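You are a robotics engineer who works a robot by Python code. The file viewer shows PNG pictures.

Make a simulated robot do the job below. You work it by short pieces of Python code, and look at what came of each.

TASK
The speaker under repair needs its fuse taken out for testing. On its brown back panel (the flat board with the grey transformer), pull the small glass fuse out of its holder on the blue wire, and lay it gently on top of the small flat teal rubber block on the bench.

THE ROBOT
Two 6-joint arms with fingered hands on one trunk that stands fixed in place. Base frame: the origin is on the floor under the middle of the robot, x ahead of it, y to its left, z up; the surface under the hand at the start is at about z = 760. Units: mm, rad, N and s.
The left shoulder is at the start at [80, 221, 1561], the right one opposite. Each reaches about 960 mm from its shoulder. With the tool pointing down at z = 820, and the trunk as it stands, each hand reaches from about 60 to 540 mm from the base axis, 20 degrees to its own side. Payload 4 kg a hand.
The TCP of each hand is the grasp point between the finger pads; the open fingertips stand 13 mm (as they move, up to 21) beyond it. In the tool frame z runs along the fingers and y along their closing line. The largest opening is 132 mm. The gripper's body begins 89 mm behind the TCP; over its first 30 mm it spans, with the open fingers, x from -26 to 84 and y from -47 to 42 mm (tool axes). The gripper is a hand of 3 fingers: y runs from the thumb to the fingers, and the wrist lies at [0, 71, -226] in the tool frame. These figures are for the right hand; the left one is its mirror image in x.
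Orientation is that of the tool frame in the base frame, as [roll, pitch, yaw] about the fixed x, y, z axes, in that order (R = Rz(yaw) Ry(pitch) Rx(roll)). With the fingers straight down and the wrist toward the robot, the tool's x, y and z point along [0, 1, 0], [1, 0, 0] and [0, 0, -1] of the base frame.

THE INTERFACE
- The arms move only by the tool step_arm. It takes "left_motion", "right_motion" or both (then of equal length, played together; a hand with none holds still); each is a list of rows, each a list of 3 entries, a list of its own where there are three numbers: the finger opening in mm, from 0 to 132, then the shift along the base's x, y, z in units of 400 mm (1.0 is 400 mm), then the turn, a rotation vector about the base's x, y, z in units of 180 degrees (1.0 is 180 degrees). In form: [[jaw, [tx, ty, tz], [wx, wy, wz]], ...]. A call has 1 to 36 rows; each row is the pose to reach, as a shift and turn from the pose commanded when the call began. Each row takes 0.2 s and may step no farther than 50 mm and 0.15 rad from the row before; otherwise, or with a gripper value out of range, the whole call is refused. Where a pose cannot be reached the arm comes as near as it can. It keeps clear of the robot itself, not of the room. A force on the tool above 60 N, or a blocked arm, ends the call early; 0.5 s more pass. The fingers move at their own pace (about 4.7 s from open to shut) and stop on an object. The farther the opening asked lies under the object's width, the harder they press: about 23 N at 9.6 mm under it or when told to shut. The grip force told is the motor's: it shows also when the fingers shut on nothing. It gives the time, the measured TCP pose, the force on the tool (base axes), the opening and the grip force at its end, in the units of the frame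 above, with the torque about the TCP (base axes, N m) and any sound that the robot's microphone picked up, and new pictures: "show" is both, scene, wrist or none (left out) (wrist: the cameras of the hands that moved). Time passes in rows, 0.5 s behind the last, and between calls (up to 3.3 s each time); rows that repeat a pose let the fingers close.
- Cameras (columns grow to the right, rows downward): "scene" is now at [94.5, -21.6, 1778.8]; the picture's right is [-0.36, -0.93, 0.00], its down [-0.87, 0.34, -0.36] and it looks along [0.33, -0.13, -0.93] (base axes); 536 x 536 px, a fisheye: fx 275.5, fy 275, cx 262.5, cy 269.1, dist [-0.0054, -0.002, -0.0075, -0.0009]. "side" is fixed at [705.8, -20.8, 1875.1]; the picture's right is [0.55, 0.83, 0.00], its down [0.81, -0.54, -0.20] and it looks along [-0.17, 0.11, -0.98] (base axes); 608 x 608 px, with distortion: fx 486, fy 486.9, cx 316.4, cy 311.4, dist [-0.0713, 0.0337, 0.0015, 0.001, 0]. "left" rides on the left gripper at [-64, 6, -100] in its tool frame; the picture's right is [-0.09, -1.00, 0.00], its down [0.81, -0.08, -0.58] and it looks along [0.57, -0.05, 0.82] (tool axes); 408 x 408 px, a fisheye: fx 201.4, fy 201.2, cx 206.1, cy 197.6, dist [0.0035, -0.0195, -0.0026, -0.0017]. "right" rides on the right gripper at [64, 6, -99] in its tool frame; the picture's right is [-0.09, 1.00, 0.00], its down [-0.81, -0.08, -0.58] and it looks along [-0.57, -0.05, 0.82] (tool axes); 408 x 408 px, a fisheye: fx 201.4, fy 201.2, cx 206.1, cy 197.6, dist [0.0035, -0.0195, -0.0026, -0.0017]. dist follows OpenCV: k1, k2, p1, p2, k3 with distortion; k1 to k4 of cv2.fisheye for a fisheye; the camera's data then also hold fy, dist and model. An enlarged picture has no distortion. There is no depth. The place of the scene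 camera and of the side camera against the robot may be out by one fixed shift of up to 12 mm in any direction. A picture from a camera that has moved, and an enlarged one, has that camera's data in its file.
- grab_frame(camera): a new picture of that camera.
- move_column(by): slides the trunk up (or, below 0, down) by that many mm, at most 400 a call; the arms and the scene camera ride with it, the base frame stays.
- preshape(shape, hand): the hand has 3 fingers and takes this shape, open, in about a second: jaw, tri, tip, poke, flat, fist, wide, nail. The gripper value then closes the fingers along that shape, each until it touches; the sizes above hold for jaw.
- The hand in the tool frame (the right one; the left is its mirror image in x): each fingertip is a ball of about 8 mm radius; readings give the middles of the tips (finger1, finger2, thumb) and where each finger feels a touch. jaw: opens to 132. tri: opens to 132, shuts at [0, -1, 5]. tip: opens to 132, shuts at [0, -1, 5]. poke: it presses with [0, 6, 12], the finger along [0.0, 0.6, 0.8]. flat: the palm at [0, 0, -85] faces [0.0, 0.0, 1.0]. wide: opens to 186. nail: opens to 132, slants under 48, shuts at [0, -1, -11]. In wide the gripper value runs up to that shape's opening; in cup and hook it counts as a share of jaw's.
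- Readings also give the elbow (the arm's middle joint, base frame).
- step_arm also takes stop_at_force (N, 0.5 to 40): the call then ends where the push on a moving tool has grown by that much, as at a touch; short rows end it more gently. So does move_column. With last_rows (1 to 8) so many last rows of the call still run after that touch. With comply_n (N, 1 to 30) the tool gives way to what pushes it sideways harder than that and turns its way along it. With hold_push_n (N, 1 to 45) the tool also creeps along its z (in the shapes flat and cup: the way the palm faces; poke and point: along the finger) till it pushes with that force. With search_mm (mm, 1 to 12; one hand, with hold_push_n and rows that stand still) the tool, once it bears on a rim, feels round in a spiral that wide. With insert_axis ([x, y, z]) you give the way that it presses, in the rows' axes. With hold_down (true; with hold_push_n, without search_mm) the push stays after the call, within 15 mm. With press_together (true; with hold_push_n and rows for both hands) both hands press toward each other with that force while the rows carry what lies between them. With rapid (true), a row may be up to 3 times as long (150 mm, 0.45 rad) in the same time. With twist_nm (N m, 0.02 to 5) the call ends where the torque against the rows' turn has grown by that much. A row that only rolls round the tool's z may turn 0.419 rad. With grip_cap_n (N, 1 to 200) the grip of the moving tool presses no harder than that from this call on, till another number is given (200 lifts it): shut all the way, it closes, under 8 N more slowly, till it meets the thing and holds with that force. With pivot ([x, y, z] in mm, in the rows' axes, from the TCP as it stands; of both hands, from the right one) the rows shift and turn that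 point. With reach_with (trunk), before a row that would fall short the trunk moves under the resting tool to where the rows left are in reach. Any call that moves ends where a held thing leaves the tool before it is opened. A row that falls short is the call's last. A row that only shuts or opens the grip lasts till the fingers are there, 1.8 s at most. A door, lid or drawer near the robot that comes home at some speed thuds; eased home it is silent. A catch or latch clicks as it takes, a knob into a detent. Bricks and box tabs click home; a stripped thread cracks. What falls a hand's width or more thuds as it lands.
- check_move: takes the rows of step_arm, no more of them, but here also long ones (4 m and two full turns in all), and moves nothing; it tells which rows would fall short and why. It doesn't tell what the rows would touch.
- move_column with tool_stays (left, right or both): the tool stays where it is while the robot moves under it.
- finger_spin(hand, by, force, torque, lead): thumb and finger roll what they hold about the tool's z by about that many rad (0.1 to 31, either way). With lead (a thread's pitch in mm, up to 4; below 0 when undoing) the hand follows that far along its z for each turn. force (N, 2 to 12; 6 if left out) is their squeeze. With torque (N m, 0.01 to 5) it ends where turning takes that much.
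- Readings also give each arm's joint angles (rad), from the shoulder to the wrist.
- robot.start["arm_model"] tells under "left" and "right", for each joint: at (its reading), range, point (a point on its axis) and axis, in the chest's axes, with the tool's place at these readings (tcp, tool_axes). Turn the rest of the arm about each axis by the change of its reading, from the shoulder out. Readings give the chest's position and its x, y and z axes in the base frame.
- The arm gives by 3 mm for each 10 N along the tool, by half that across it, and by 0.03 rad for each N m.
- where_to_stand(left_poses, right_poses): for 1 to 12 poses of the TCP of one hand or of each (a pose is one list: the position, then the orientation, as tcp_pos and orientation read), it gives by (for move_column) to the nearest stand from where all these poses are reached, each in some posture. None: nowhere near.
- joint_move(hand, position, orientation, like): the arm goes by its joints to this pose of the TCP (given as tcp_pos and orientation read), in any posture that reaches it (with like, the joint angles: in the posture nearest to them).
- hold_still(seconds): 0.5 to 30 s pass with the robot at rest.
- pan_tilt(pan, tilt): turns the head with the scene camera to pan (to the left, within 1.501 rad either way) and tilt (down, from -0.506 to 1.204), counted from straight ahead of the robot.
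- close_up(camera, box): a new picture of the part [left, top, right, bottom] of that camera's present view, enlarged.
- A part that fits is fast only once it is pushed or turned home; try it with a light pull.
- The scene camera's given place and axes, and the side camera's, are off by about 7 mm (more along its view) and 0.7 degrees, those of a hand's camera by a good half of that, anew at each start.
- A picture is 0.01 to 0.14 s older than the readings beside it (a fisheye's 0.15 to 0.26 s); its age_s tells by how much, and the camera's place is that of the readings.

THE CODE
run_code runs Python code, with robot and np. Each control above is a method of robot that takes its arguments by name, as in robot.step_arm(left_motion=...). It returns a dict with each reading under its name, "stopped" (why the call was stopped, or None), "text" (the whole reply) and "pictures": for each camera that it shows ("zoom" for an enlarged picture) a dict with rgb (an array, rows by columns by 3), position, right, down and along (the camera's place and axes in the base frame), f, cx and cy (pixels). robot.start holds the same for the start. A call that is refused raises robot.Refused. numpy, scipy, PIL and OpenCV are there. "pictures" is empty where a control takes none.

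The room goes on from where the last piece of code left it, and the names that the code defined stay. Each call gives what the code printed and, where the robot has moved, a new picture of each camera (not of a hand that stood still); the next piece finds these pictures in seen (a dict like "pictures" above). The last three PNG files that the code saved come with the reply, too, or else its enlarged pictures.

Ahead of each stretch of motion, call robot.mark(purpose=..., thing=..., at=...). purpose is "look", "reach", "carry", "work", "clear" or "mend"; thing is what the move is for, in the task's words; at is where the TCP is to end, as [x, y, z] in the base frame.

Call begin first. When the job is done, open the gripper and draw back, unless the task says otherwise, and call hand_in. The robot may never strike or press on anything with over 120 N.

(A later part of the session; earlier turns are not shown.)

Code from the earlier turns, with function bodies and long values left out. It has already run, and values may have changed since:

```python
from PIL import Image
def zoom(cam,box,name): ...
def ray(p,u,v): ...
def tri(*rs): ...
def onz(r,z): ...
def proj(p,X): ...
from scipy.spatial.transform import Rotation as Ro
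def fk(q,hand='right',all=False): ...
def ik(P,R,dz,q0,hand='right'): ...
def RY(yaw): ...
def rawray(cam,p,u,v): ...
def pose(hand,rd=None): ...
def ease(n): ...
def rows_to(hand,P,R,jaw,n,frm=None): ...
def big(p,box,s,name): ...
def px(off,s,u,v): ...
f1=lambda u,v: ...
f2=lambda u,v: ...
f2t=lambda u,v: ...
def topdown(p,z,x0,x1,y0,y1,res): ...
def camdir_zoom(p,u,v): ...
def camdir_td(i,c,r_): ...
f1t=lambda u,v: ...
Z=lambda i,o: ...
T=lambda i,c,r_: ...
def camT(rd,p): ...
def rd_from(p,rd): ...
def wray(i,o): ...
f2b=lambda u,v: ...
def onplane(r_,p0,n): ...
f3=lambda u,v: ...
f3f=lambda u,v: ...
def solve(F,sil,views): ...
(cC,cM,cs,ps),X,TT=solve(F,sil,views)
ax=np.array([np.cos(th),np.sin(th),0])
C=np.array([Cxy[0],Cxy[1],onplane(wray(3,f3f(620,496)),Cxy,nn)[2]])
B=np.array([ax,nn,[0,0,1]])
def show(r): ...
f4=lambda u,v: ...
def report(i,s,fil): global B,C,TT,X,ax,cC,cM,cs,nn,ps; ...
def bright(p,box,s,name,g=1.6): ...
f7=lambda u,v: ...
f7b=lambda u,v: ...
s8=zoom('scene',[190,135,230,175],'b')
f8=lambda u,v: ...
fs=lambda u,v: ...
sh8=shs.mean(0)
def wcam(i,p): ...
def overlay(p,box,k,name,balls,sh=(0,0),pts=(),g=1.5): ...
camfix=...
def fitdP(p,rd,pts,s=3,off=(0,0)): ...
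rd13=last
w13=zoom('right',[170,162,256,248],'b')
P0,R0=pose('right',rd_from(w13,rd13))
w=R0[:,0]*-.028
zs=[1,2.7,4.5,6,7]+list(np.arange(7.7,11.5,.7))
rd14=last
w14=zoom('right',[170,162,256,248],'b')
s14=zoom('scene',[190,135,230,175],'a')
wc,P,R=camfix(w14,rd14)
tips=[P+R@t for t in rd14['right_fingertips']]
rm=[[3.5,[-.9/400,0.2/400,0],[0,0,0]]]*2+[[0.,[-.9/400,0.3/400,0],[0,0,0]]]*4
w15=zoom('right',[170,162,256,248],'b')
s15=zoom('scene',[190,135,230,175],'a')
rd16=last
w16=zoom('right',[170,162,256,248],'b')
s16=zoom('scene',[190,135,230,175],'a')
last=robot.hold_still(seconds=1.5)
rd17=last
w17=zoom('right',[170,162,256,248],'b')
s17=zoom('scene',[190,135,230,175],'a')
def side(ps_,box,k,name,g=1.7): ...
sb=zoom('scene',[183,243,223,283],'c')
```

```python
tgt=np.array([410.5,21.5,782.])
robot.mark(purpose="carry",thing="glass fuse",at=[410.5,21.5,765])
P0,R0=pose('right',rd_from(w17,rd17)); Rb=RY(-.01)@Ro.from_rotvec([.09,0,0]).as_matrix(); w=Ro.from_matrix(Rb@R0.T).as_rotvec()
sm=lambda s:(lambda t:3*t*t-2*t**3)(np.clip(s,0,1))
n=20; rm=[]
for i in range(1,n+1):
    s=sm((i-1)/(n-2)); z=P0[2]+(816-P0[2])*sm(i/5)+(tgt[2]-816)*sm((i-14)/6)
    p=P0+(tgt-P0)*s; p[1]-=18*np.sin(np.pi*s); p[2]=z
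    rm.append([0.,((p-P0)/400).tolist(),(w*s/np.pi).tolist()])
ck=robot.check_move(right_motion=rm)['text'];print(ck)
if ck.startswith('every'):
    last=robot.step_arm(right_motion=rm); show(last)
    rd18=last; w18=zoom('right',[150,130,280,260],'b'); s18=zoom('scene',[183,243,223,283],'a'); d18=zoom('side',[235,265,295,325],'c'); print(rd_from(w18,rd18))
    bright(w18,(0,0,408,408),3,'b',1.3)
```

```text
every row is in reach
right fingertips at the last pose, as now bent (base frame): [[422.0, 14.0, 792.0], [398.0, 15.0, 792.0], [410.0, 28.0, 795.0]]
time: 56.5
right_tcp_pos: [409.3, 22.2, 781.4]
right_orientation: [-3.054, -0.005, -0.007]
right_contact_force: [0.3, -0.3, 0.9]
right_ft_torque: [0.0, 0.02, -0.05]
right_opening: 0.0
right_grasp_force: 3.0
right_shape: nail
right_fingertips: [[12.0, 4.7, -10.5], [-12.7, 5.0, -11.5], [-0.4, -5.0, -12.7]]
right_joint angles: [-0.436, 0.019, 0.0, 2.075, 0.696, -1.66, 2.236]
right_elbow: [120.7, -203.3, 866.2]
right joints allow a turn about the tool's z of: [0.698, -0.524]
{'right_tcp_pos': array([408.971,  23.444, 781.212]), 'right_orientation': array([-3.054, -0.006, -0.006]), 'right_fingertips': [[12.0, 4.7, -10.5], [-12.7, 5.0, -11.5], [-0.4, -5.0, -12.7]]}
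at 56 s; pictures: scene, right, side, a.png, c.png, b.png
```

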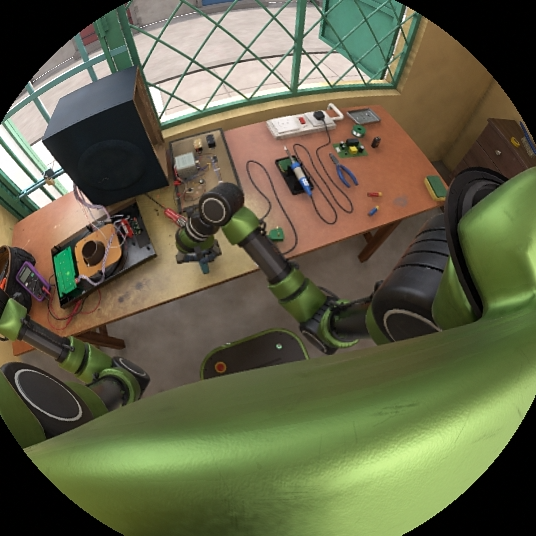

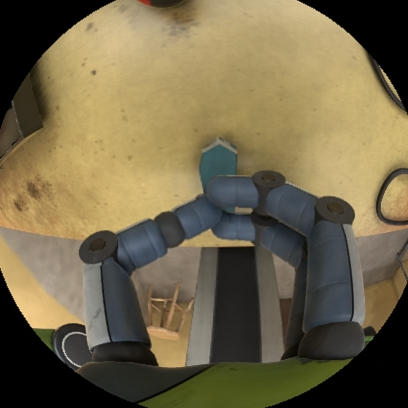

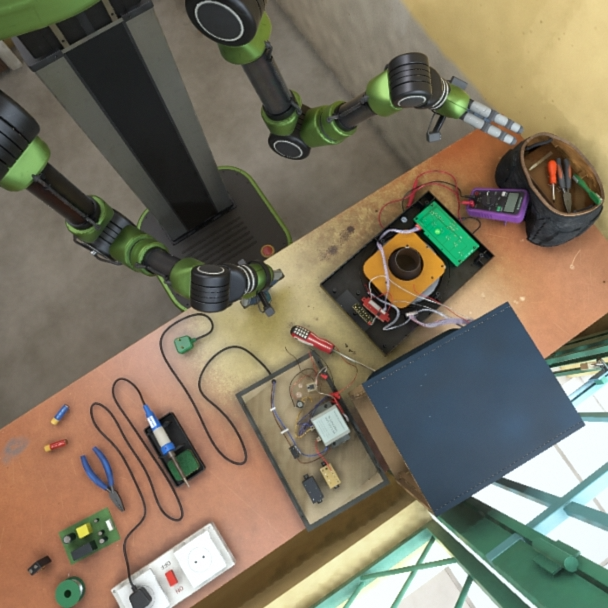

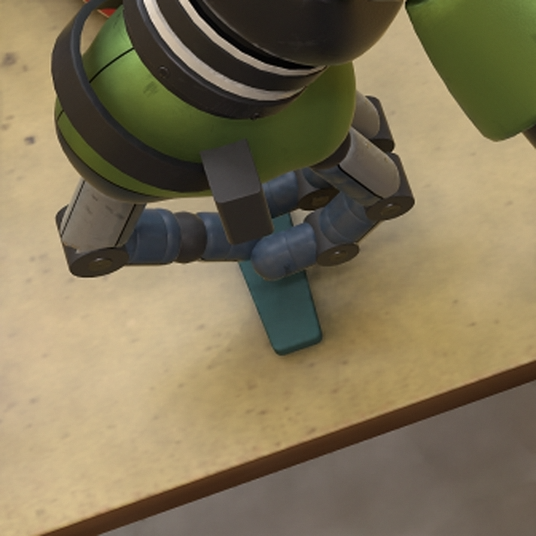

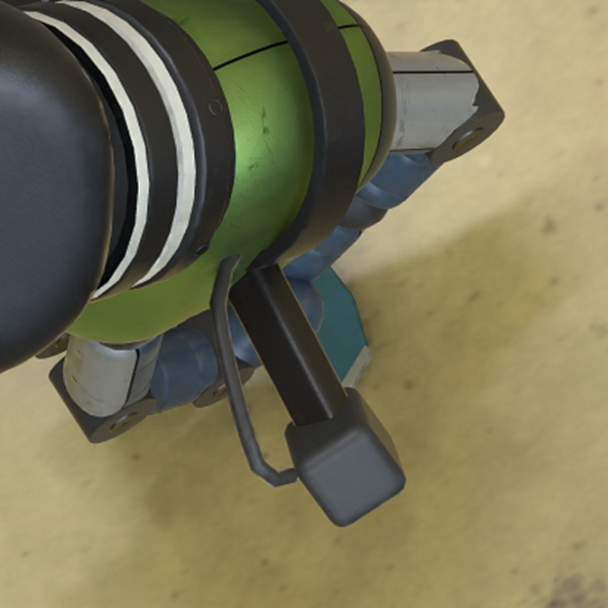

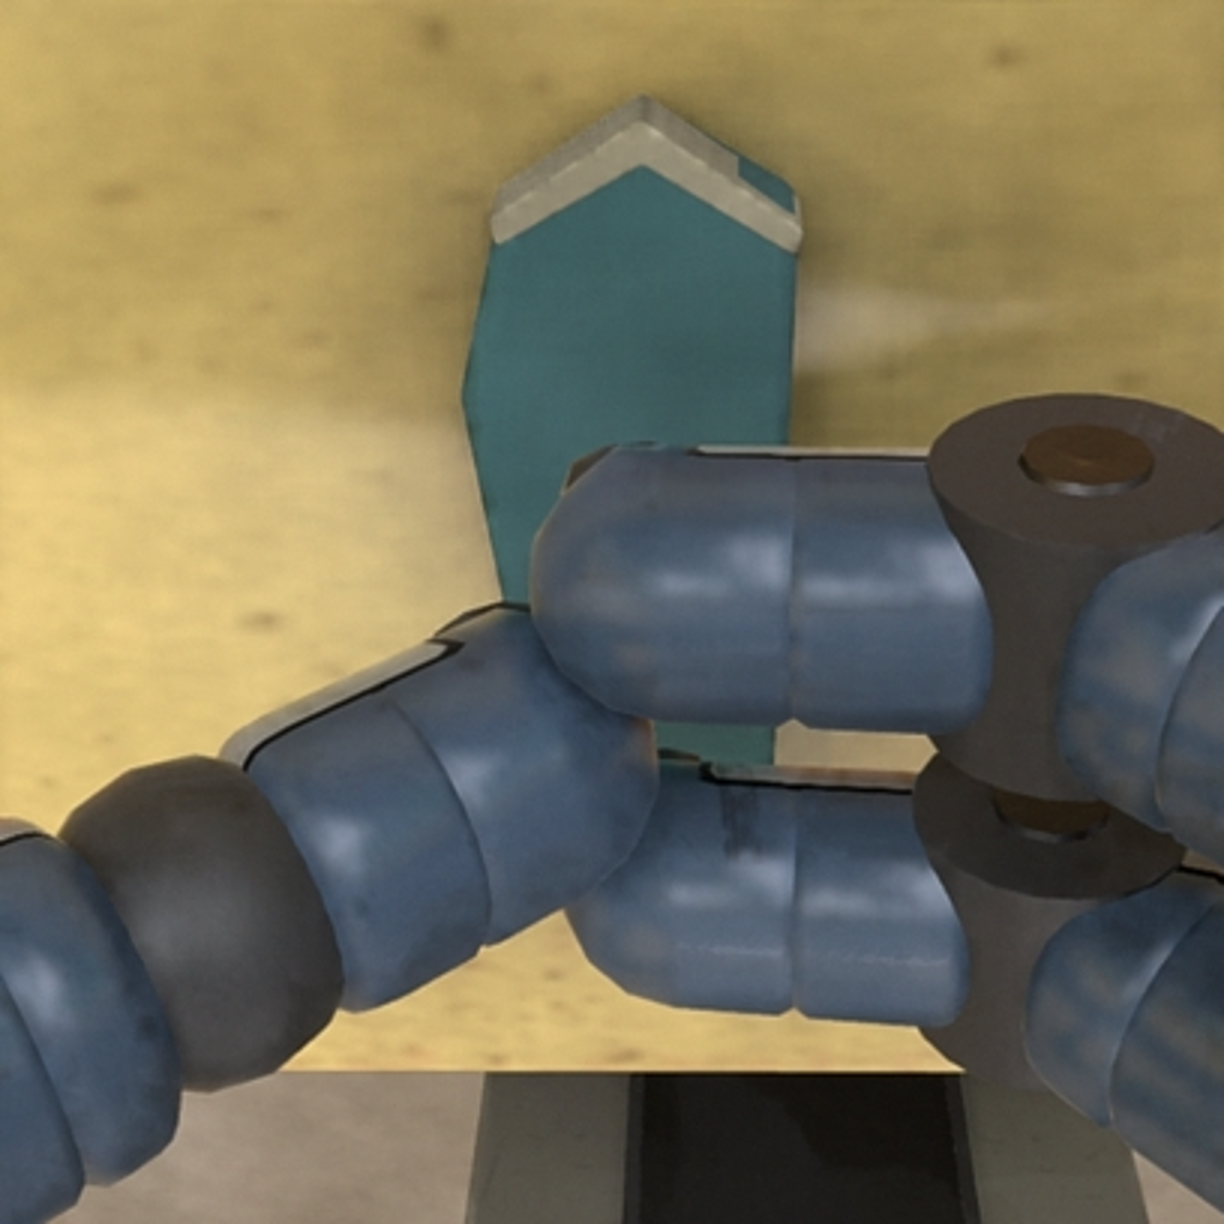

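```python
e1=zoom('side',[260,400,330,470],'a'); e2=zoom('side',[245,345,315,415],'b'); e3=zoom('side',[220,290,320,390],'c')
for p,n in ((e1,'a'),(e2,'b'),(e3,'c')): Image.fromarray(p['rgb']).resize((912,912),Image.BICUBIC).save(n+'.png')
```

```text
at 56 s; pictures: a.png, b.png, c.png
```

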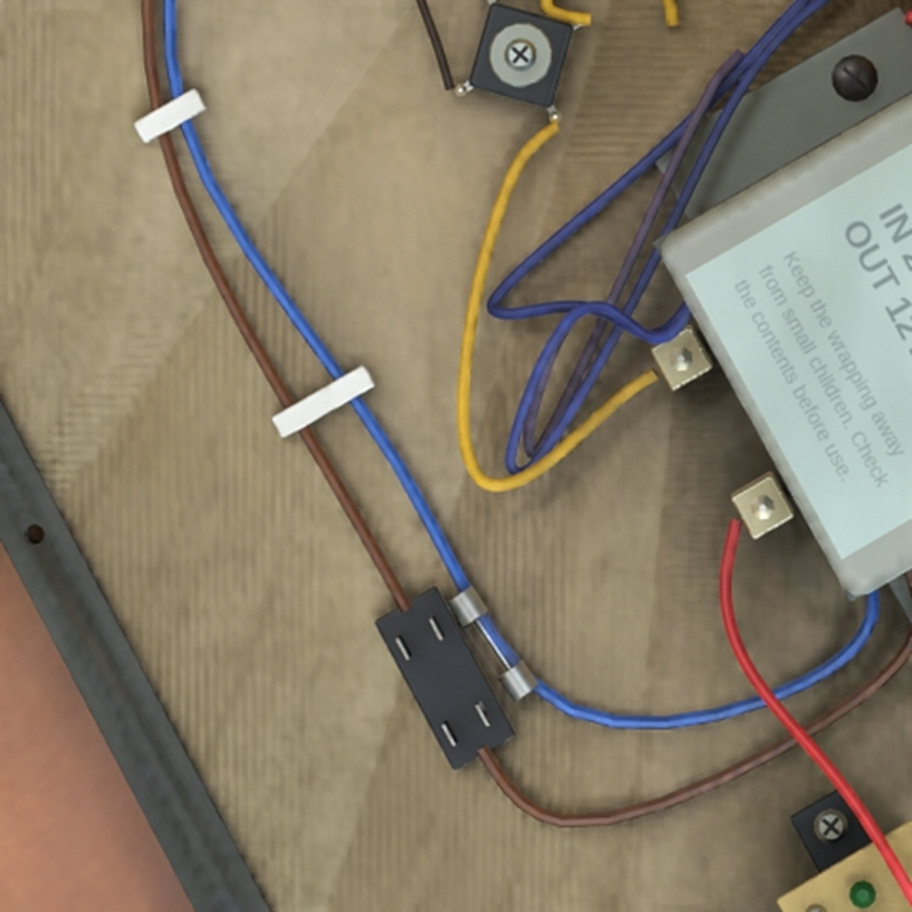

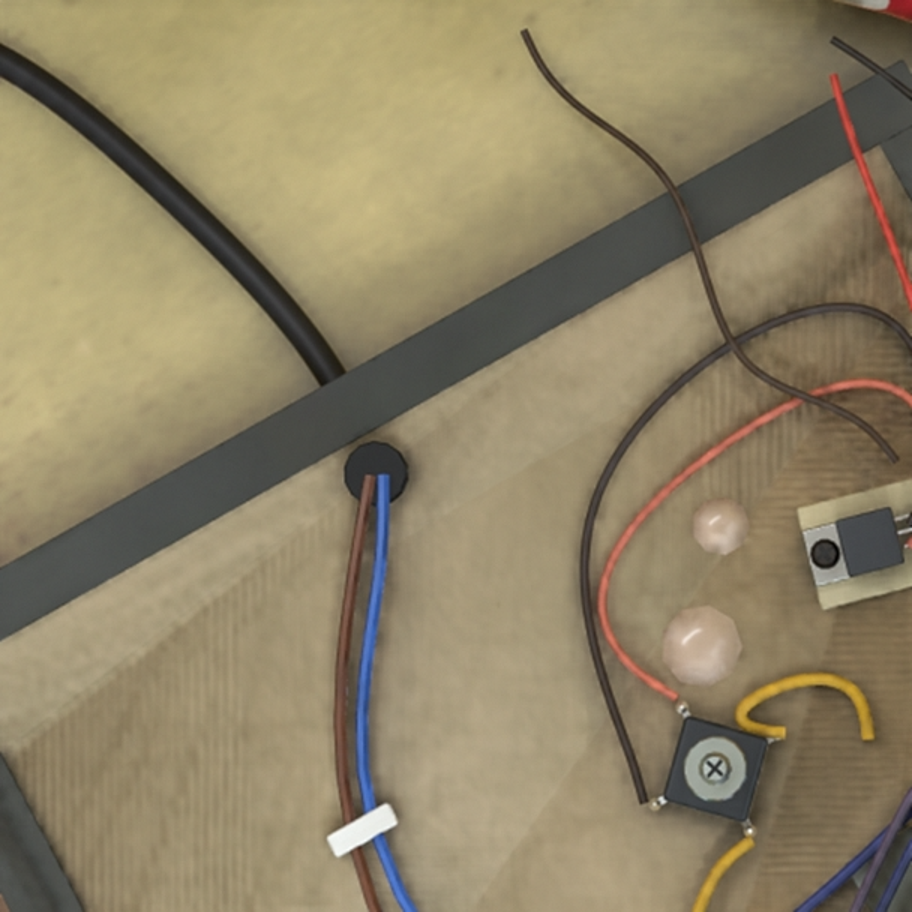

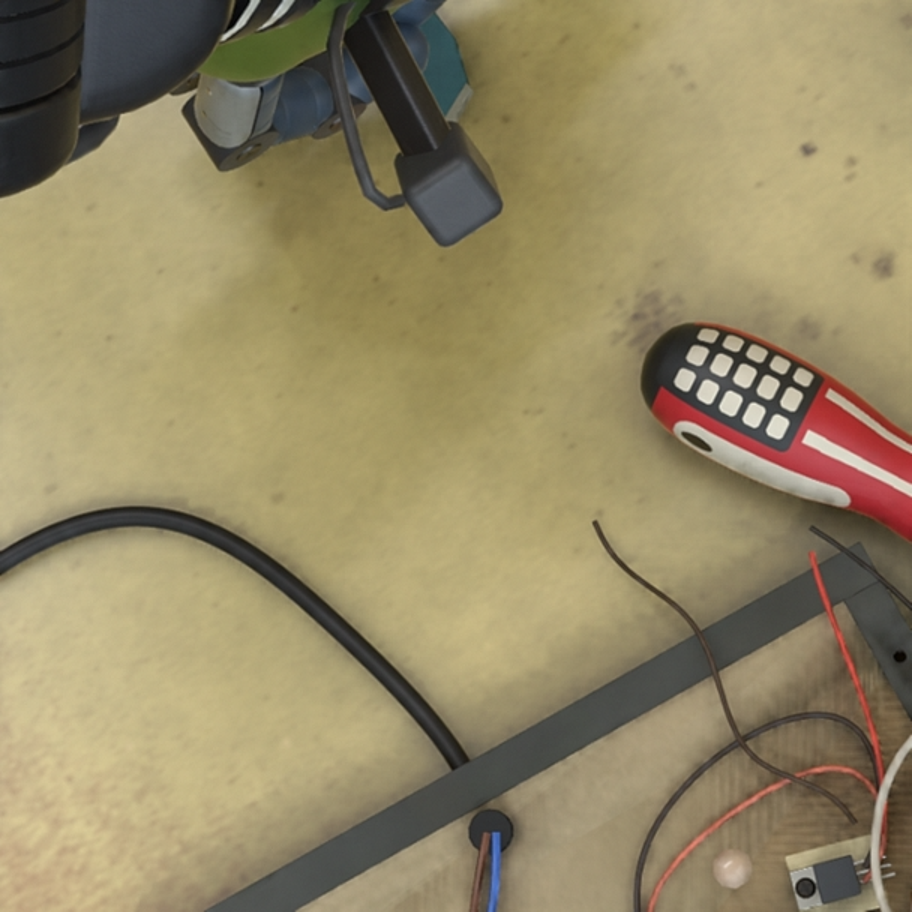

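```python
e4=zoom('side',[282,440,306,464],'a'); big(e4,(220,180,440,420),4,'a')
s19=zoom('scene',[190,135,230,175],'b'); overlay(s19,(255,255,365,365),9,'b',[],sh8,g=1.2)
print({k:v for k,v in s19.items() if k!='rgb'},{k:v for k,v in s8.items() if k!='rgb'})
print([k for k in last.keys()]); print(last['text'])
```

```text
{'position': array([  91.3,  -21.6, 1455.2]), 'right': array([-0.362, -0.932,  0.001]), 'down': array([-0.87 ,  0.337, -0.361]), 'along': array([ 0.336, -0.132, -0.932]), 'f': 1999.5, 'cx': 685.6, 'cy': 1171.3, 'age_s': 0.2} {'position': array([  93.2,  -21.9, 1455.1]), 'right': array([-0.362, -0.932,  0.002]), 'down': array([-0.87 ,  0.337, -0.36 ]), 'along': array([ 0.335, -0.132, -0.933]), 'f': 1999.5, 'cx': 685.6, 'cy': 1171.3, 'age_s': 0.202}
['stopped', 'text', 'time', 'left_tcp_pos', 'left_orientation', 'left_contact_force', 'left_ft_torque', 'left_opening', 'left_grasp_force', 'left_shape', 'left_fingertips', 'left_joint angles', 'left_elbow', 'right_tcp_pos', 'right_orientation', 'right_contact_force', 'right_ft_torque', 'right_opening', 'right_grasp_force', 'right_shape', 'right_fingertips', 'right_joint angles', 'right_elbow', "right joints allow a turn about the tool's z of", 'trunk travel left (down, up)', 'chest position', 'chest axes', 'head pan, tilt', 'pictures']
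time: 56.5
left_tcp_pos: [441.0, 592.8, 1006.5]
left_orientation: [1.98, -0.665, 2.019]
left_contact_force: [0.5, 0.0, -0.1]
left_ft_torque: [-0.01, 0.01, 0.0]
left_opening: 131.7
left_grasp_force: 0.1
left_shape: jaw
left_fingertips: [[-11.8, 73.9, 4.8], [12.3, 73.9, 5.6], [-0.1, -74.7, 4.5]]
left_joint angles: [0.716, 0.136, 0.0, 2.395, -0.438, -1.817, -0.698]
left_elbow: [147.0, 279.3, 871.1]
right_tcp_pos: [409.3, 22.2, 781.4]
right_orientation: [-3.054, -0.005, -0.007]
right_contact_force: [0.3, -0.3, 0.9]
right_ft_torque: [0.0, 0.02, -0.05]
right_opening: 0.0
right_grasp_force: 3.0
right_shape: nail
right_fingertips: [[12.0, 4.7, -10.5], [-12.7, 5.0, -11.5], [-0.4, -5.0, -12.7]]
right_joint angles: [-0.436, 0.019, 0.0, 2.075, 0.696, -1.66, 2.236]
right_elbow: [120.7, -203.3, 866.2]
right joints allow a turn about the tool's z of: [0.698, -0.524]
trunk travel left (down, up): [-489.0, 351.0]
chest position: [2.1, 2.0, 1236.8]
chest axes: [[1.0, 0.0, -0.0016], [0.0, 1.0, -0.0009], [0.0016, 0.0009, 1.0]]
head pan, tilt: [-0.37, 1.201]
at 56 s; pictures: a.png, b.png
```

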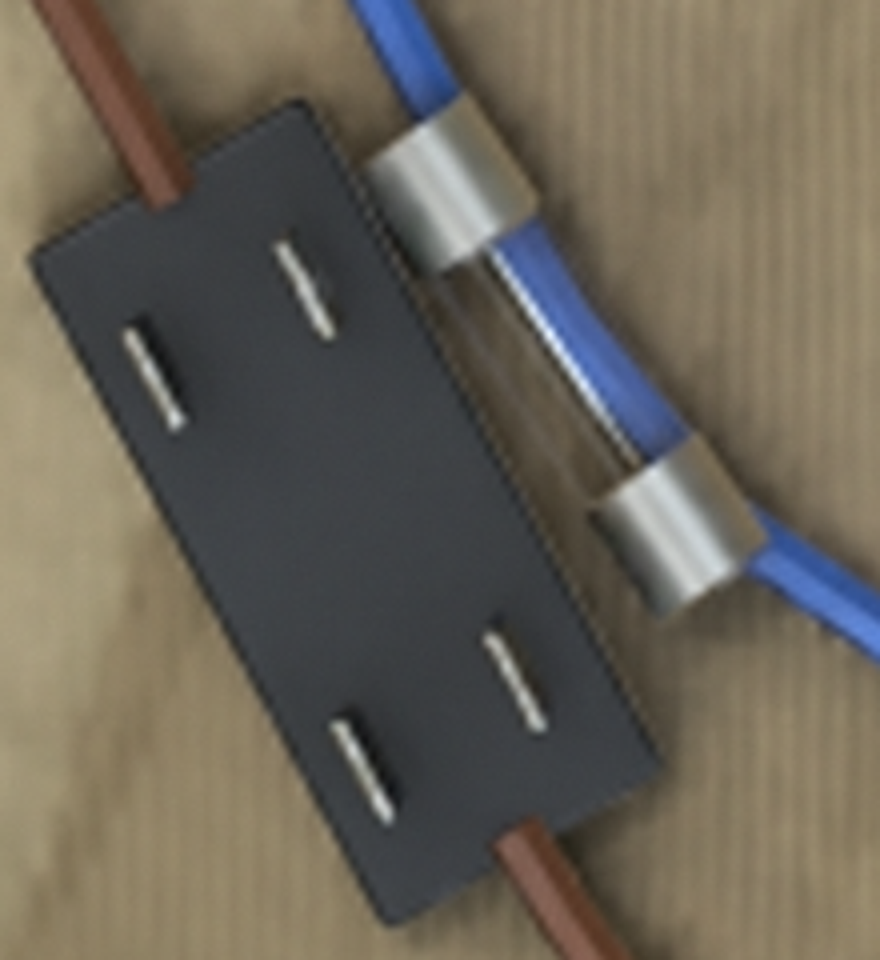

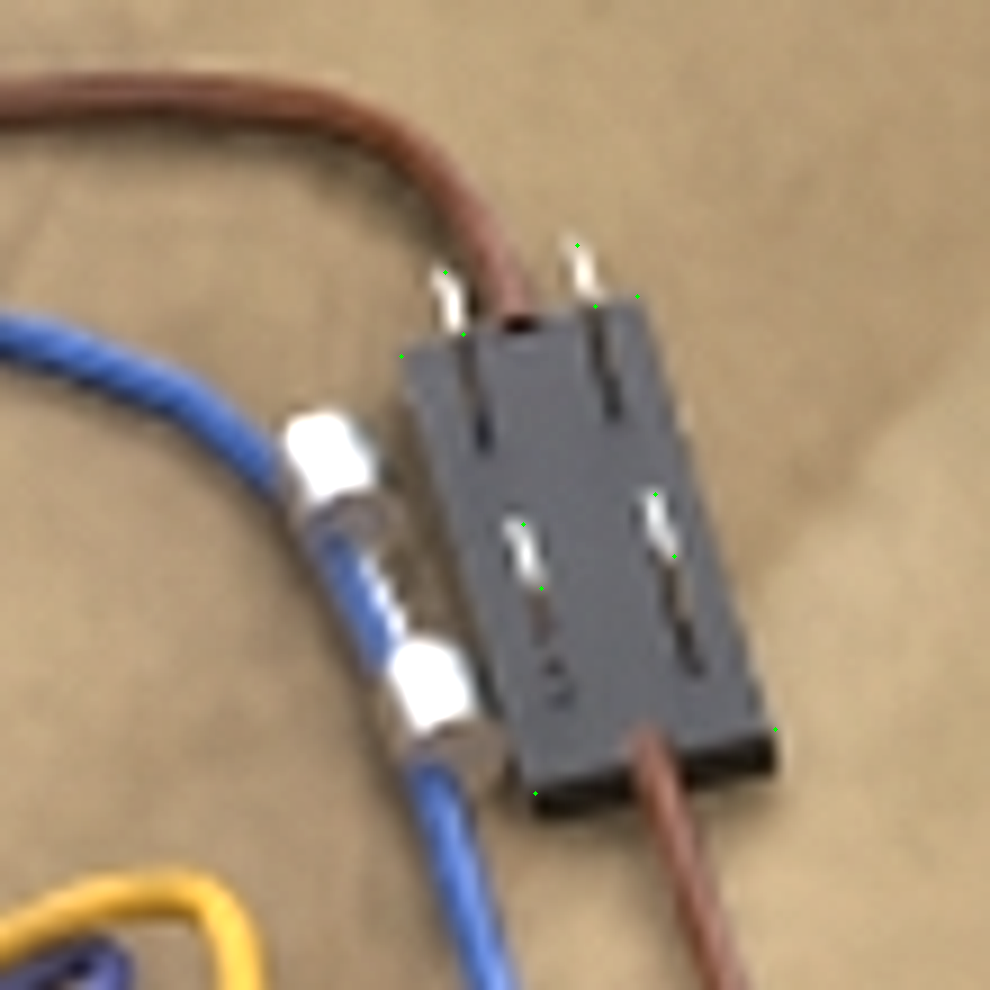

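```python
fe=lambda u,v:np.array(px((220,180),4,u,v)); fs2=lambda u,v:np.array(px((255,255),9,u,v))
se={'b--':(30,260),'b-+':(303,100),'b++':(664,772),'b+-':(392,928),'c-+o':(281,245),'c-+i':(330,336),'c--o':(129,330),'c--i':(180,426),'c++i':(491,636),'c++o':(541,727),'c+-i':(339,724),'c+-o':(388,817)}
she=np.array([fe(*uv)-proj(e4,X[k]) for k,uv in se.items()]);print(she.std(0));she=she.mean(0)
ss={'b-+':(537,793),'b--':(777,731),'b++':(400,355),'b+-':(640,296),'c++o':(442,270),'c+-o':(575,240),'c-+i':(516,520),'c--i':(652,493)}
sh19=np.array([fs2(*uv)-proj(s19,X[k]) for k,uv in ss.items()]);print(sh19.std(0));sh19=sh19.mean(0)
for n,a_,b_ in (('near end',(415,130),(458,755)),('near cap top',(452,184),(430,683)),('far cap top',(678,526),(328,455)),('far inner',(644,470),(352,522))):
    Y,e=tri(ray(e4,*(fe(*a_)-she)),ray(s19,*(fs2(*b_)-sh19))); print(n,B@(Y-C),e)
for z in (-3.4,-1): print([B@(onz(ray(e4,*(fe(*a_)-she)),C[2]+z)-C) for a_ in ((415,130),(716,581))])
print('base foot',B@(onplane(ray(s19,*(fs2(655,797)-sh19)),X['b--'],ax)-C))
```

```text
[0.416 1.018]
[0.366 0.238]
near end [-10.679   8.878  -3.661] [np.float64(0.030174717741403387), np.float64(0.030174717741404282)]
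near cap top [-8.393  9.301 -1.198] [np.float64(0.011982919268100278), np.float64(0.01198291926809562)]
far cap top [ 6.46  10.727 -0.979] [np.float64(0.06957993541941067), np.float64(0.06957993541939661)]
far inner [ 4.194 10.451 -3.101] [np.float64(0.07353614288649511), np.float64(0.07353614288645986)]
[array([-10.688,   8.867,  -3.4  ]), array([ 9.01, 10.75, -3.4 ])]
[array([-10.778,   9.047,  -1.   ]), array([ 8.877, 10.926, -1.   ])]
base foot [-13.889   0.339  -5.8  ]
at 56 s; pictures: none, as the robot has not moved
```

```python
Cf=C+B.T@[-.85,9.8,-3.45]; thf=np.arctan2(ax[1],ax[0])+.095; psi=np.radians(22)
yaw=-np.pi/2+thf+psi; Rg=RY(yaw)@Ro.from_rotvec([.125,0,0]).as_matrix()
G=Cf+2.35*RY(yaw)[:,1]+[0,0,8.1]-Rg@[-6,-.6,-11.6]; print(Cf,yaw,G,ik(G,Rg,-325,[0,.6,0,1.1,.3,-1.,2.7]))
tgt=G+[0,0,10]
robot.mark(purpose="mend",thing="glass fuse",at=G.tolist())
P0,R0=pose('right',rd_from(w18,rd18)); w=Ro.from_matrix(Rg@R0.T).as_rotvec()
n=18; rm=[]
for i in range(1,n+1):
    s=sm(i/(n-1)); z=P0[2]+(818-P0[2])*sm(i/4)+(tgt[2]-818)*sm((i-12)/6)
    p=P0+(tgt-P0)*s; p[1]-=18*np.sin(np.pi*s); p[2]=z
    rm.append([16.,((p-P0)/400).tolist(),(w*s/np.pi).tolist()])
ck=robot.check_move(right_motion=rm+[[16.,((G-[0,0,3]-P0)/400).tolist(),(w/np.pi).tolist()]])['text'];print(ck)
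if ck.startswith('every'):
    last=robot.step_arm(right_motion=rm); show(last)
    rd20=last; w20=zoom('right',[170,162,256,248],'b'); s20=zoom('scene',[190,135,230,175],'a'); print(rd_from(w20,rd20))
    wc,P,R=camfix(w20,rd20); tips=[P+R@t for t in rd20['right_fingertips']]
    for t in tips: print(B@(t-C))
    overlay(s20,(230,225,380,375),7,'a',tips,sh8); overlay(wc,(0,0,408,408),3,'b',tips)
```

```text
[ 751.032 -105.526  776.817] -1.1635526321922445 [ 752.032 -111.629  773.333] (array([-0.122,  0.605,  0.   ,  1.19 ,  0.247, -1.007,  2.811]), np.float64(3.1683800945813004e-13))
every row is in reach
right fingertips at the last pose, as now bent (base frame): [[752.0, -126.0, 781.0], [742.0, -104.0, 782.0], [756.0, -111.0, 785.0]]
time: 60.5
right_tcp_pos: [752.0, -112.7, 784.3]
right_orientation: [-3.016, 0.005, -1.167]
right_contact_force: [-0.6, 0.5, -0.6]
right_ft_torque: [0.0, 0.03, 0.0]
right_opening: 15.7
right_grasp_force: 0.1
right_shape: nail
right_fingertips: [[12.3, 16.8, -9.9], [-11.9, 16.1, -9.8], [-0.5, -16.2, -11.5]]
right_joint angles: [-0.117, 0.6, 0.0, 1.23, 0.248, -1.042, 2.82]
right_elbow: [322.1, -193.1, 949.2]
right joints allow a turn about the tool's z of: [0.0, -1.745]
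{'right_tcp_pos': array([ 751.229, -112.134,  784.586]), 'right_orientation': array([-3.016,  0.004, -1.168]), 'right_fingertips': [[12.3, 16.8, -9.9], [-11.9, 16.1, -9.8], [-0.5, -16.2, -11.5]]}
[-10.478 -15.928  11.982]
[-20.904   5.922  12.07 ]
[12.63  10.302 17.763]
at 60 s; pictures: scene, right, side, a.png, b.png
```

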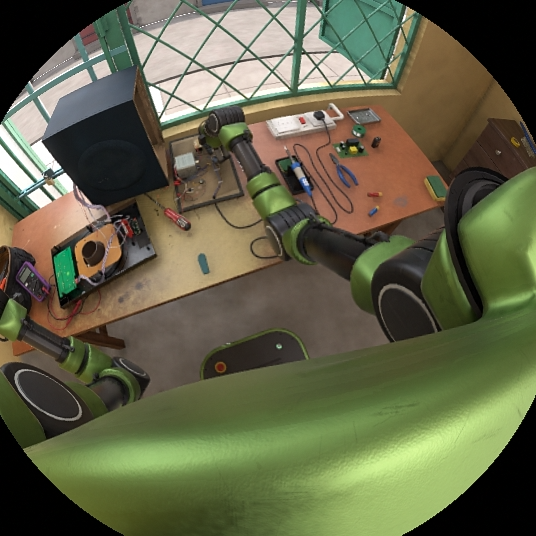

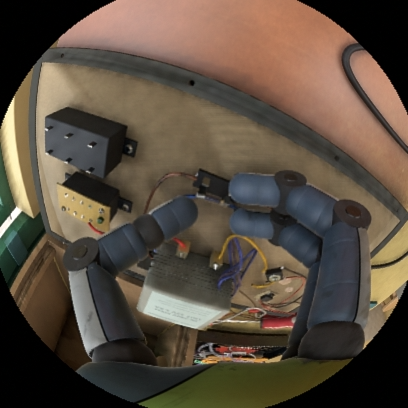

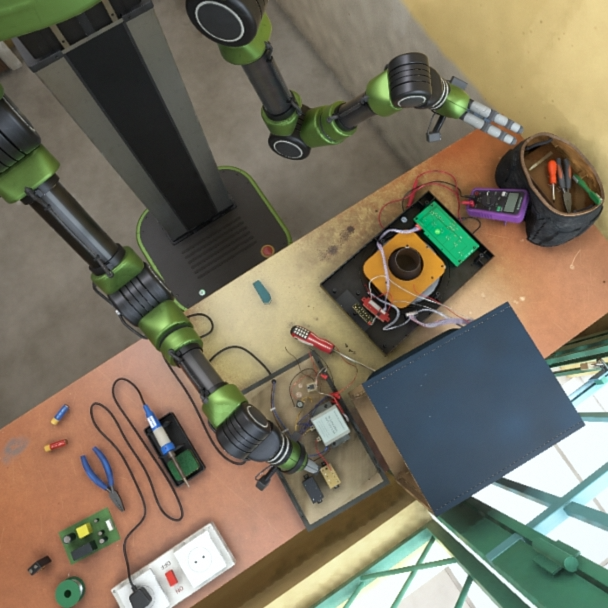

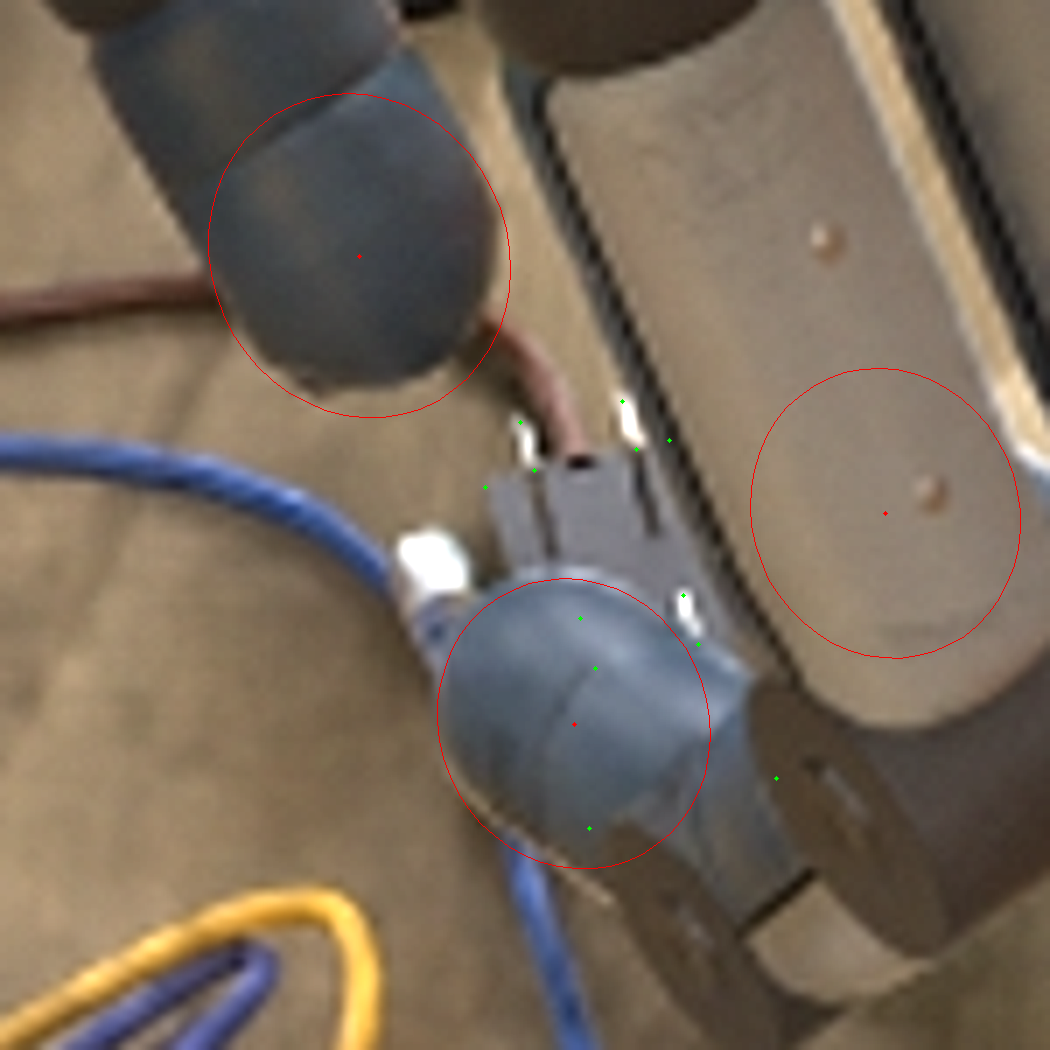

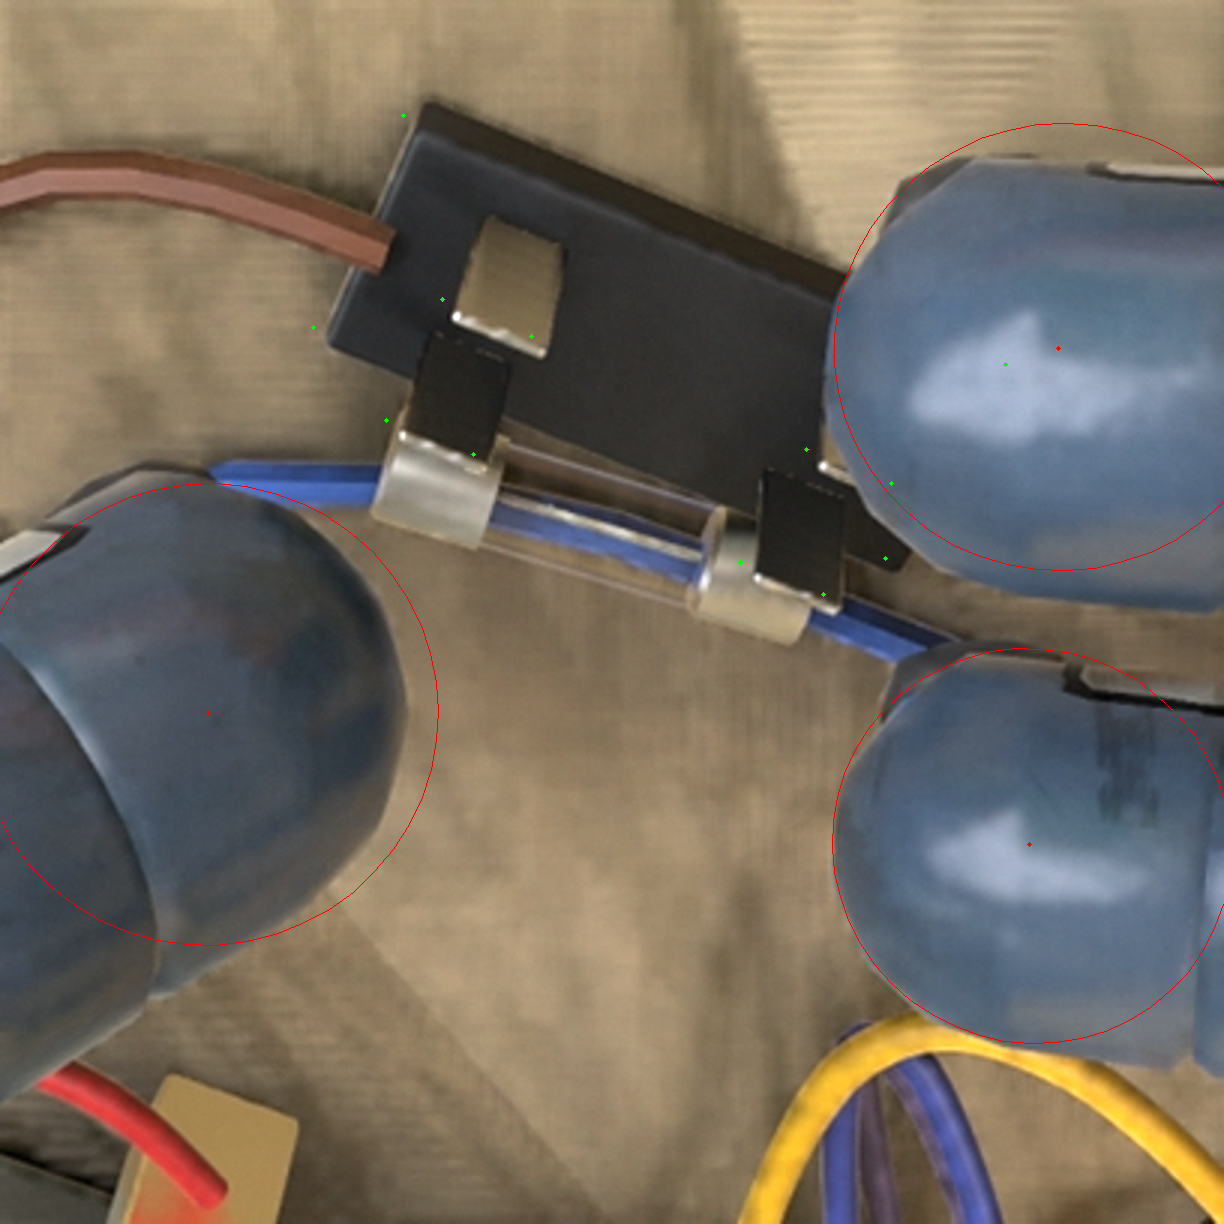

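```python
dP=fitdP(w20,rd20,{'b++':(327,345),'b+-':(418,133),'c+-o':(457,317),'c+-i':(543,353),'c++o':(403,436),'c++i':(484,468),'c-+i':(757,578),'c-+o':(838,608),'c--i':(824,466)})
wc,P,R=camfix(w20,rd20,dP)
H=RY(yaw)
E=[onz(ray(wc,*px((0,0),3,*uv)),Cf[2]) for uv in ((497,497),(703,557))]
print('fuse by hand cam',B@((E[0]+E[1])/2-C),np.arctan2(*(E[0]-E[1])[[1,0]]),thf)
TN=np.array([[12,16.4,-10.7],[-12,16.2,-10.7],[0,-17.4,-11.7]])
tp=np.array([H.T@(P+R@t-Cf) for t in TN]);print(tp)
mid=(tp[1]+tp[2])/2; sh=H@np.array([0-mid[0],2.35-mid[1],0]); dz=-tp[1][2]-5.5; print(sh,dz)
robot.mark(purpose="mend",thing="glass fuse",at=G.tolist())
zs=[1.5,4,dz-3.5,dz-2.3]+list(np.arange(dz-1.5,dz+3,.7))
rm=[[16.,[sh[0]*min(1,(i+1)/2)/400,sh[1]*min(1,(i+1)/2)/400,-z/400],[0,0,0]] for i,z in enumerate(zs)]
last=robot.step_arm(right_motion=rm,stop_at_force=3.5); show(last)
rd21=last; w21=zoom('right',[170,162,256,248],'b'); s21=zoom('scene',[190,135,230,175],'a'); print(rd_from(w21,rd21))
wc,P,R=camfix(w21,rd21); tips=[P+R@t for t in TN]
for t in tips: print(H.T@(t-Cf))
overlay(s21,(230,225,380,375),7,'a',tips,sh8); overlay(wc,(0,0,408,408),3,'b',tips)
```

```text
dP [ 0.813 -0.451 -0.125] 0.8134187996562787
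fuse by hand cam [-0.857  9.768 -3.45 ] 0.04895754316538781 0.023271259163899577
[[ 18.837  19.535 -16.152]
 [ -5.162  19.228 -16.276]
 [  7.01  -13.926 -21.435]]
[-0.089  0.968 -0.   ] 10.776067265754246
time: 62.8
right_tcp_pos: [752.5, -110.4, 776.5]
right_orientation: [-3.016, 0.005, -1.167]
right_contact_force: [0.3, 1.1, 2.2]
right_ft_torque: [-0.02, 0.05, 0.0]
right_opening: 15.9
right_grasp_force: 0.1
right_shape: nail
right_fingertips: [[12.3, 16.8, -9.9], [-11.2, 16.5, -11.4], [-0.5, -16.2, -11.5]]
right_touch: [-, [-7.8, 13.2, -4.1], -]
right_joint angles: [-0.119, 0.6, 0.0, 1.21, 0.25, -1.019, 2.815]
right_elbow: [322.2, -191.1, 948.4]
right joints allow a turn about the tool's z of: [0.0, -1.571]
stopped in row 9 (right hand): the force on the tool changed by as much as was asked; the commanded pose now lies on the row's line, as far along as the tool got
{'right_tcp_pos': array([ 752.493, -112.011,  776.146]), 'right_orientation': array([-3.017,  0.004, -1.168]), 'right_fingertips': [[12.3, 16.8, -9.9], [-11.2, 16.5, -11.4], [-0.5, -16.2, -11.5]]}
[18.484 18.882 -7.868]
[-5.515 18.57  -7.989]
[  6.662 -14.59  -13.093]
at 63 s; pictures: scene, right, side, a.png, b.png
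```

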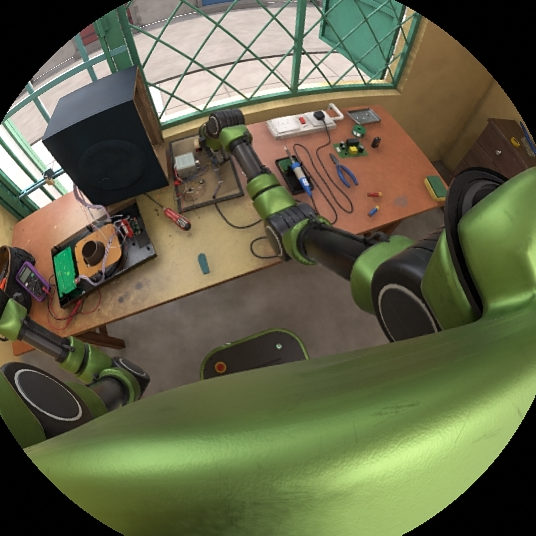

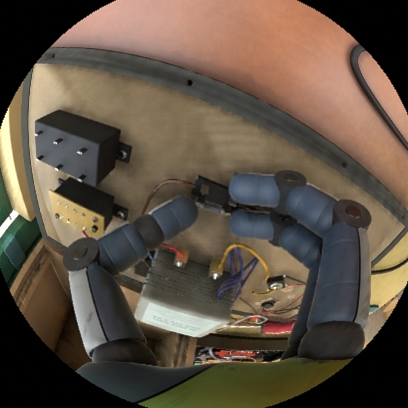

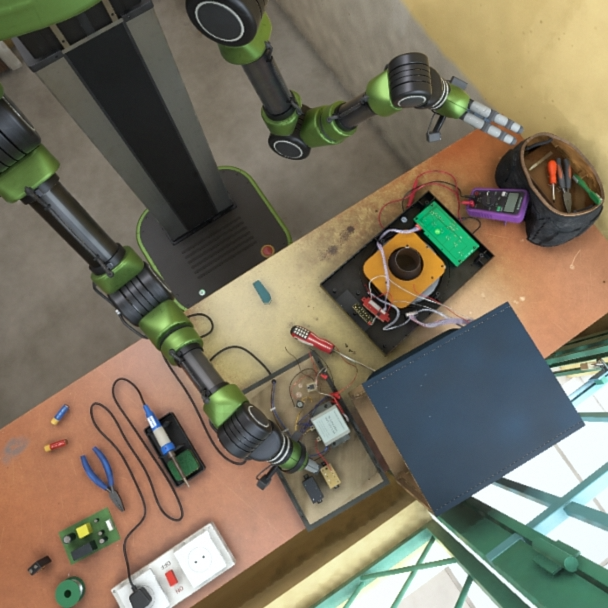

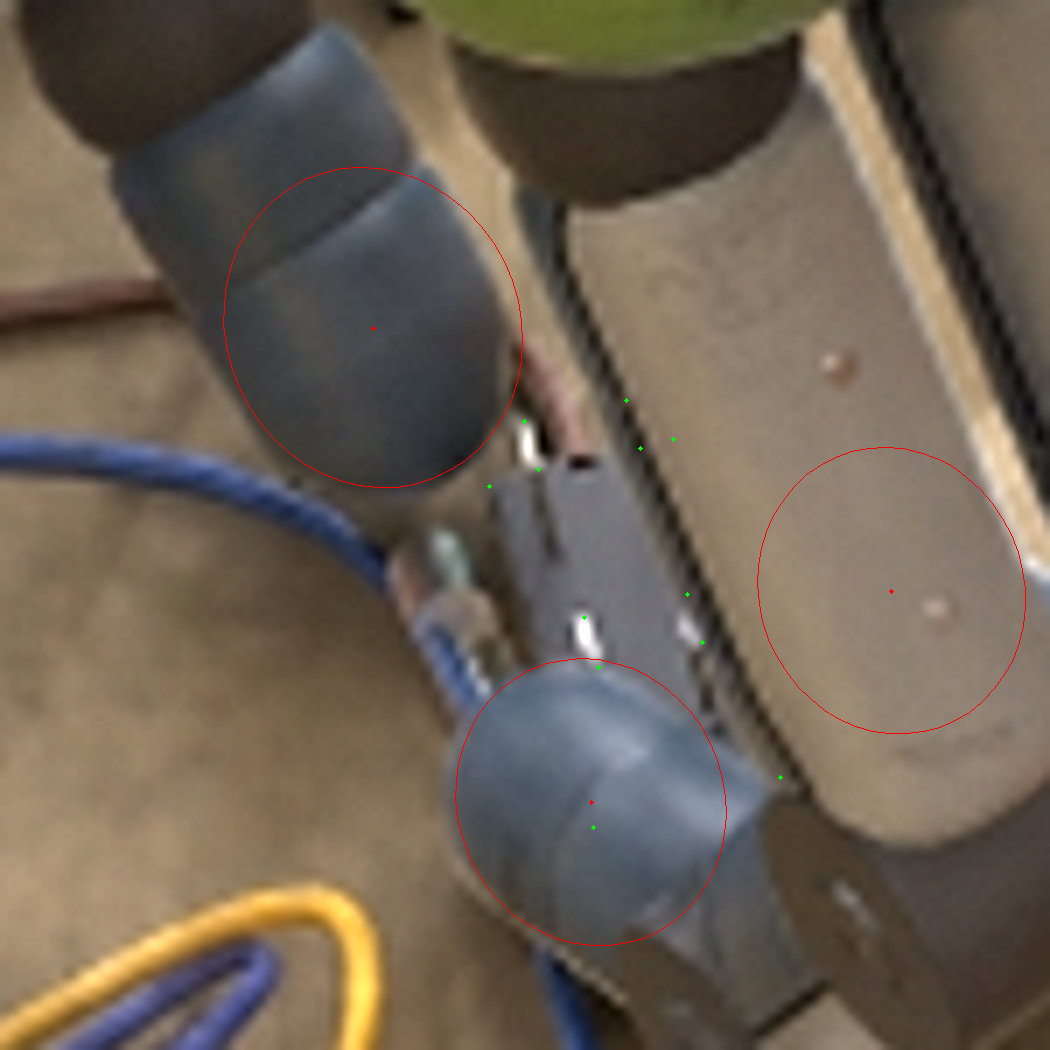

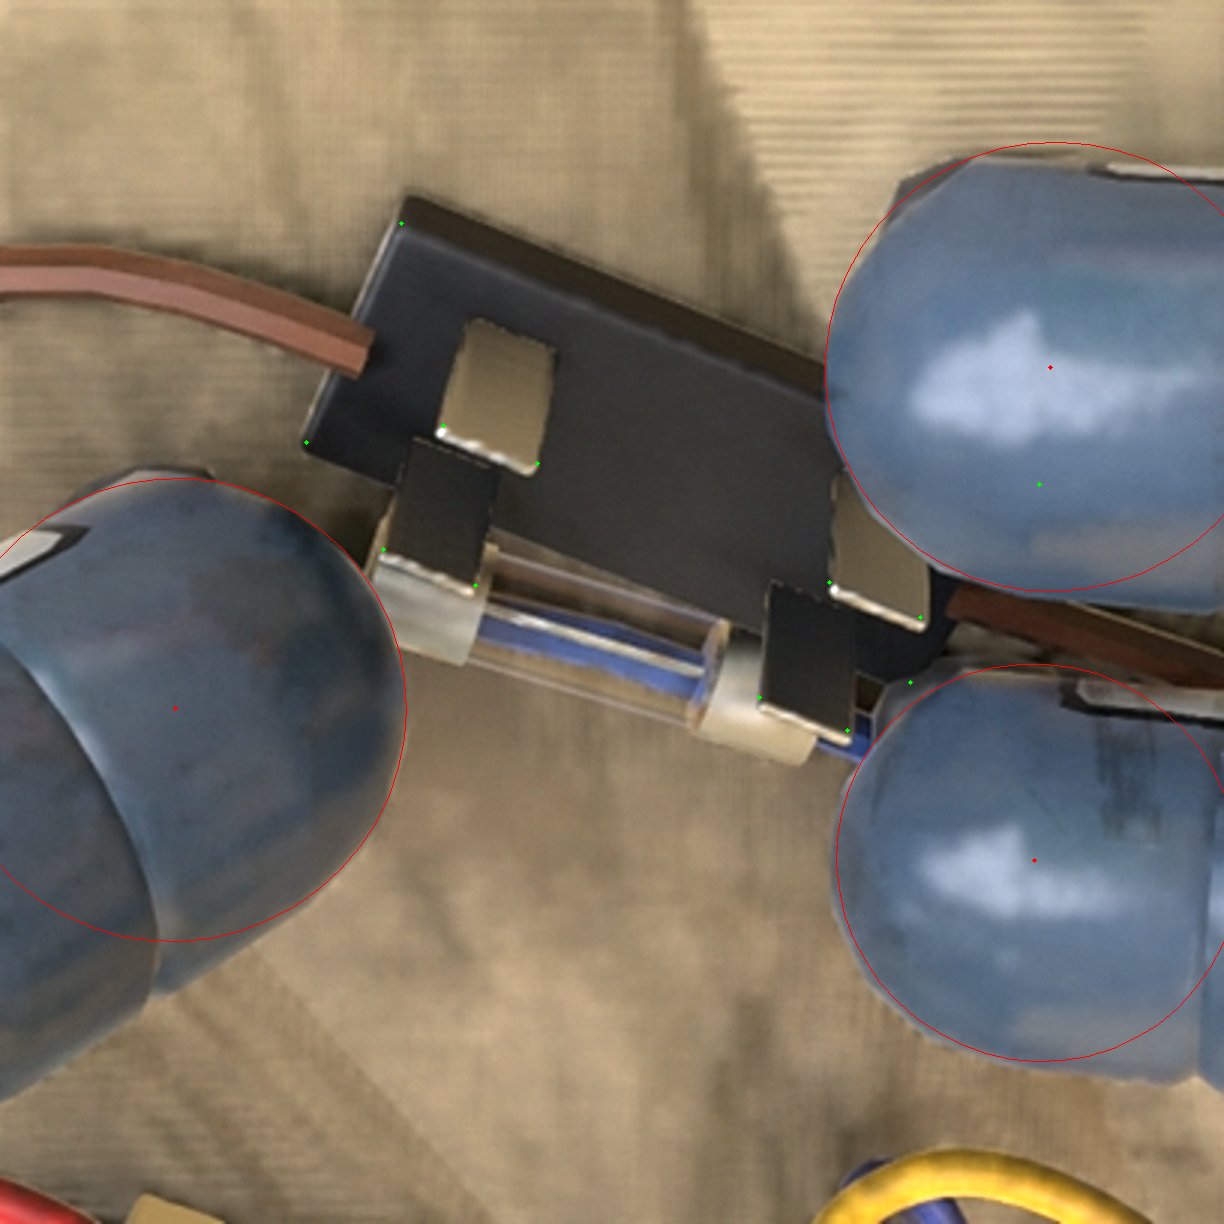

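```python
robot.mark(purpose="mend",thing="glass fuse",at=[751.7,-109.5,774])
P0,R0=pose('right',rd_from(w21,rd21))
R1=R0@Ro.from_rotvec([-.035,0,0]).as_matrix(); f2=np.array([-12,16.2,-10.7])
d=R0@f2-R1@f2+H@[-1.7,0.3,0]; w=Ro.from_matrix(R1@R0.T).as_rotvec(); print(d)
rm=[[13.,((d*s-[0,0,z])/400).tolist(),(w*s/np.pi).tolist()] for s,z in ((.5,0),(1,.3),(1,.8),(1,.8))]
last=robot.step_arm(right_motion=rm); show(last)
rd22=last; w22=zoom('right',[170,162,256,248],'b'); s22=zoom('scene',[190,135,230,175],'a'); print(rd_from(w22,rd22))
TN=np.array([[12,14.6,-10.8],[-12,14.6,-10.8],[0,-15.6,-11.8]])
wc,P,R=camfix(w22,rd22); tips=[P+R@t for t in TN]
for t in tips: print(H.T@(t-Cf))
overlay(s22,(230,225,380,375),7,'a',tips,sh8); overlay(wc,(0,0,408,408),3,'b',tips)
```

```text
[-1.237  1.322 -0.604]
time: 64.2
right_tcp_pos: [751.3, -110.5, 775.3]
right_orientation: [-3.045, 0.004, -1.168]
right_contact_force: [0.3, -1.8, 3.7]
right_ft_torque: [0.05, 0.04, 0.0]
right_opening: 12.2
right_grasp_force: 0.0
right_shape: nail
right_fingertips: [[11.9, 15.2, -11.3], [-11.4, 14.5, -11.0], [0.7, -15.6, -11.2]]
right_touch: [[6.7, 9.8, -3.6], [-6.7, 11.5, -3.5], -]
right_joint angles: [-0.124, 0.618, 0.0, 1.185, 0.236, -1.04, 2.824]
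right_elbow: [324.4, -191.4, 952.7]
right joints allow a turn about the tool's z of: [0.0, -1.571]
{'right_tcp_pos': array([ 750.464, -109.949,  775.845]), 'right_orientation': array([-3.047,  0.004, -1.168]), 'right_fingertips': [[11.9, 15.2, -11.3], [-11.4, 14.5, -11.0], [0.7, -15.6, -11.2]]}
[15.801 17.886 -8.349]
[-8.199 17.778 -8.439]
[  3.95  -12.137 -12.254]
at 64 s; pictures: scene, right, side, a.png, b.png
```

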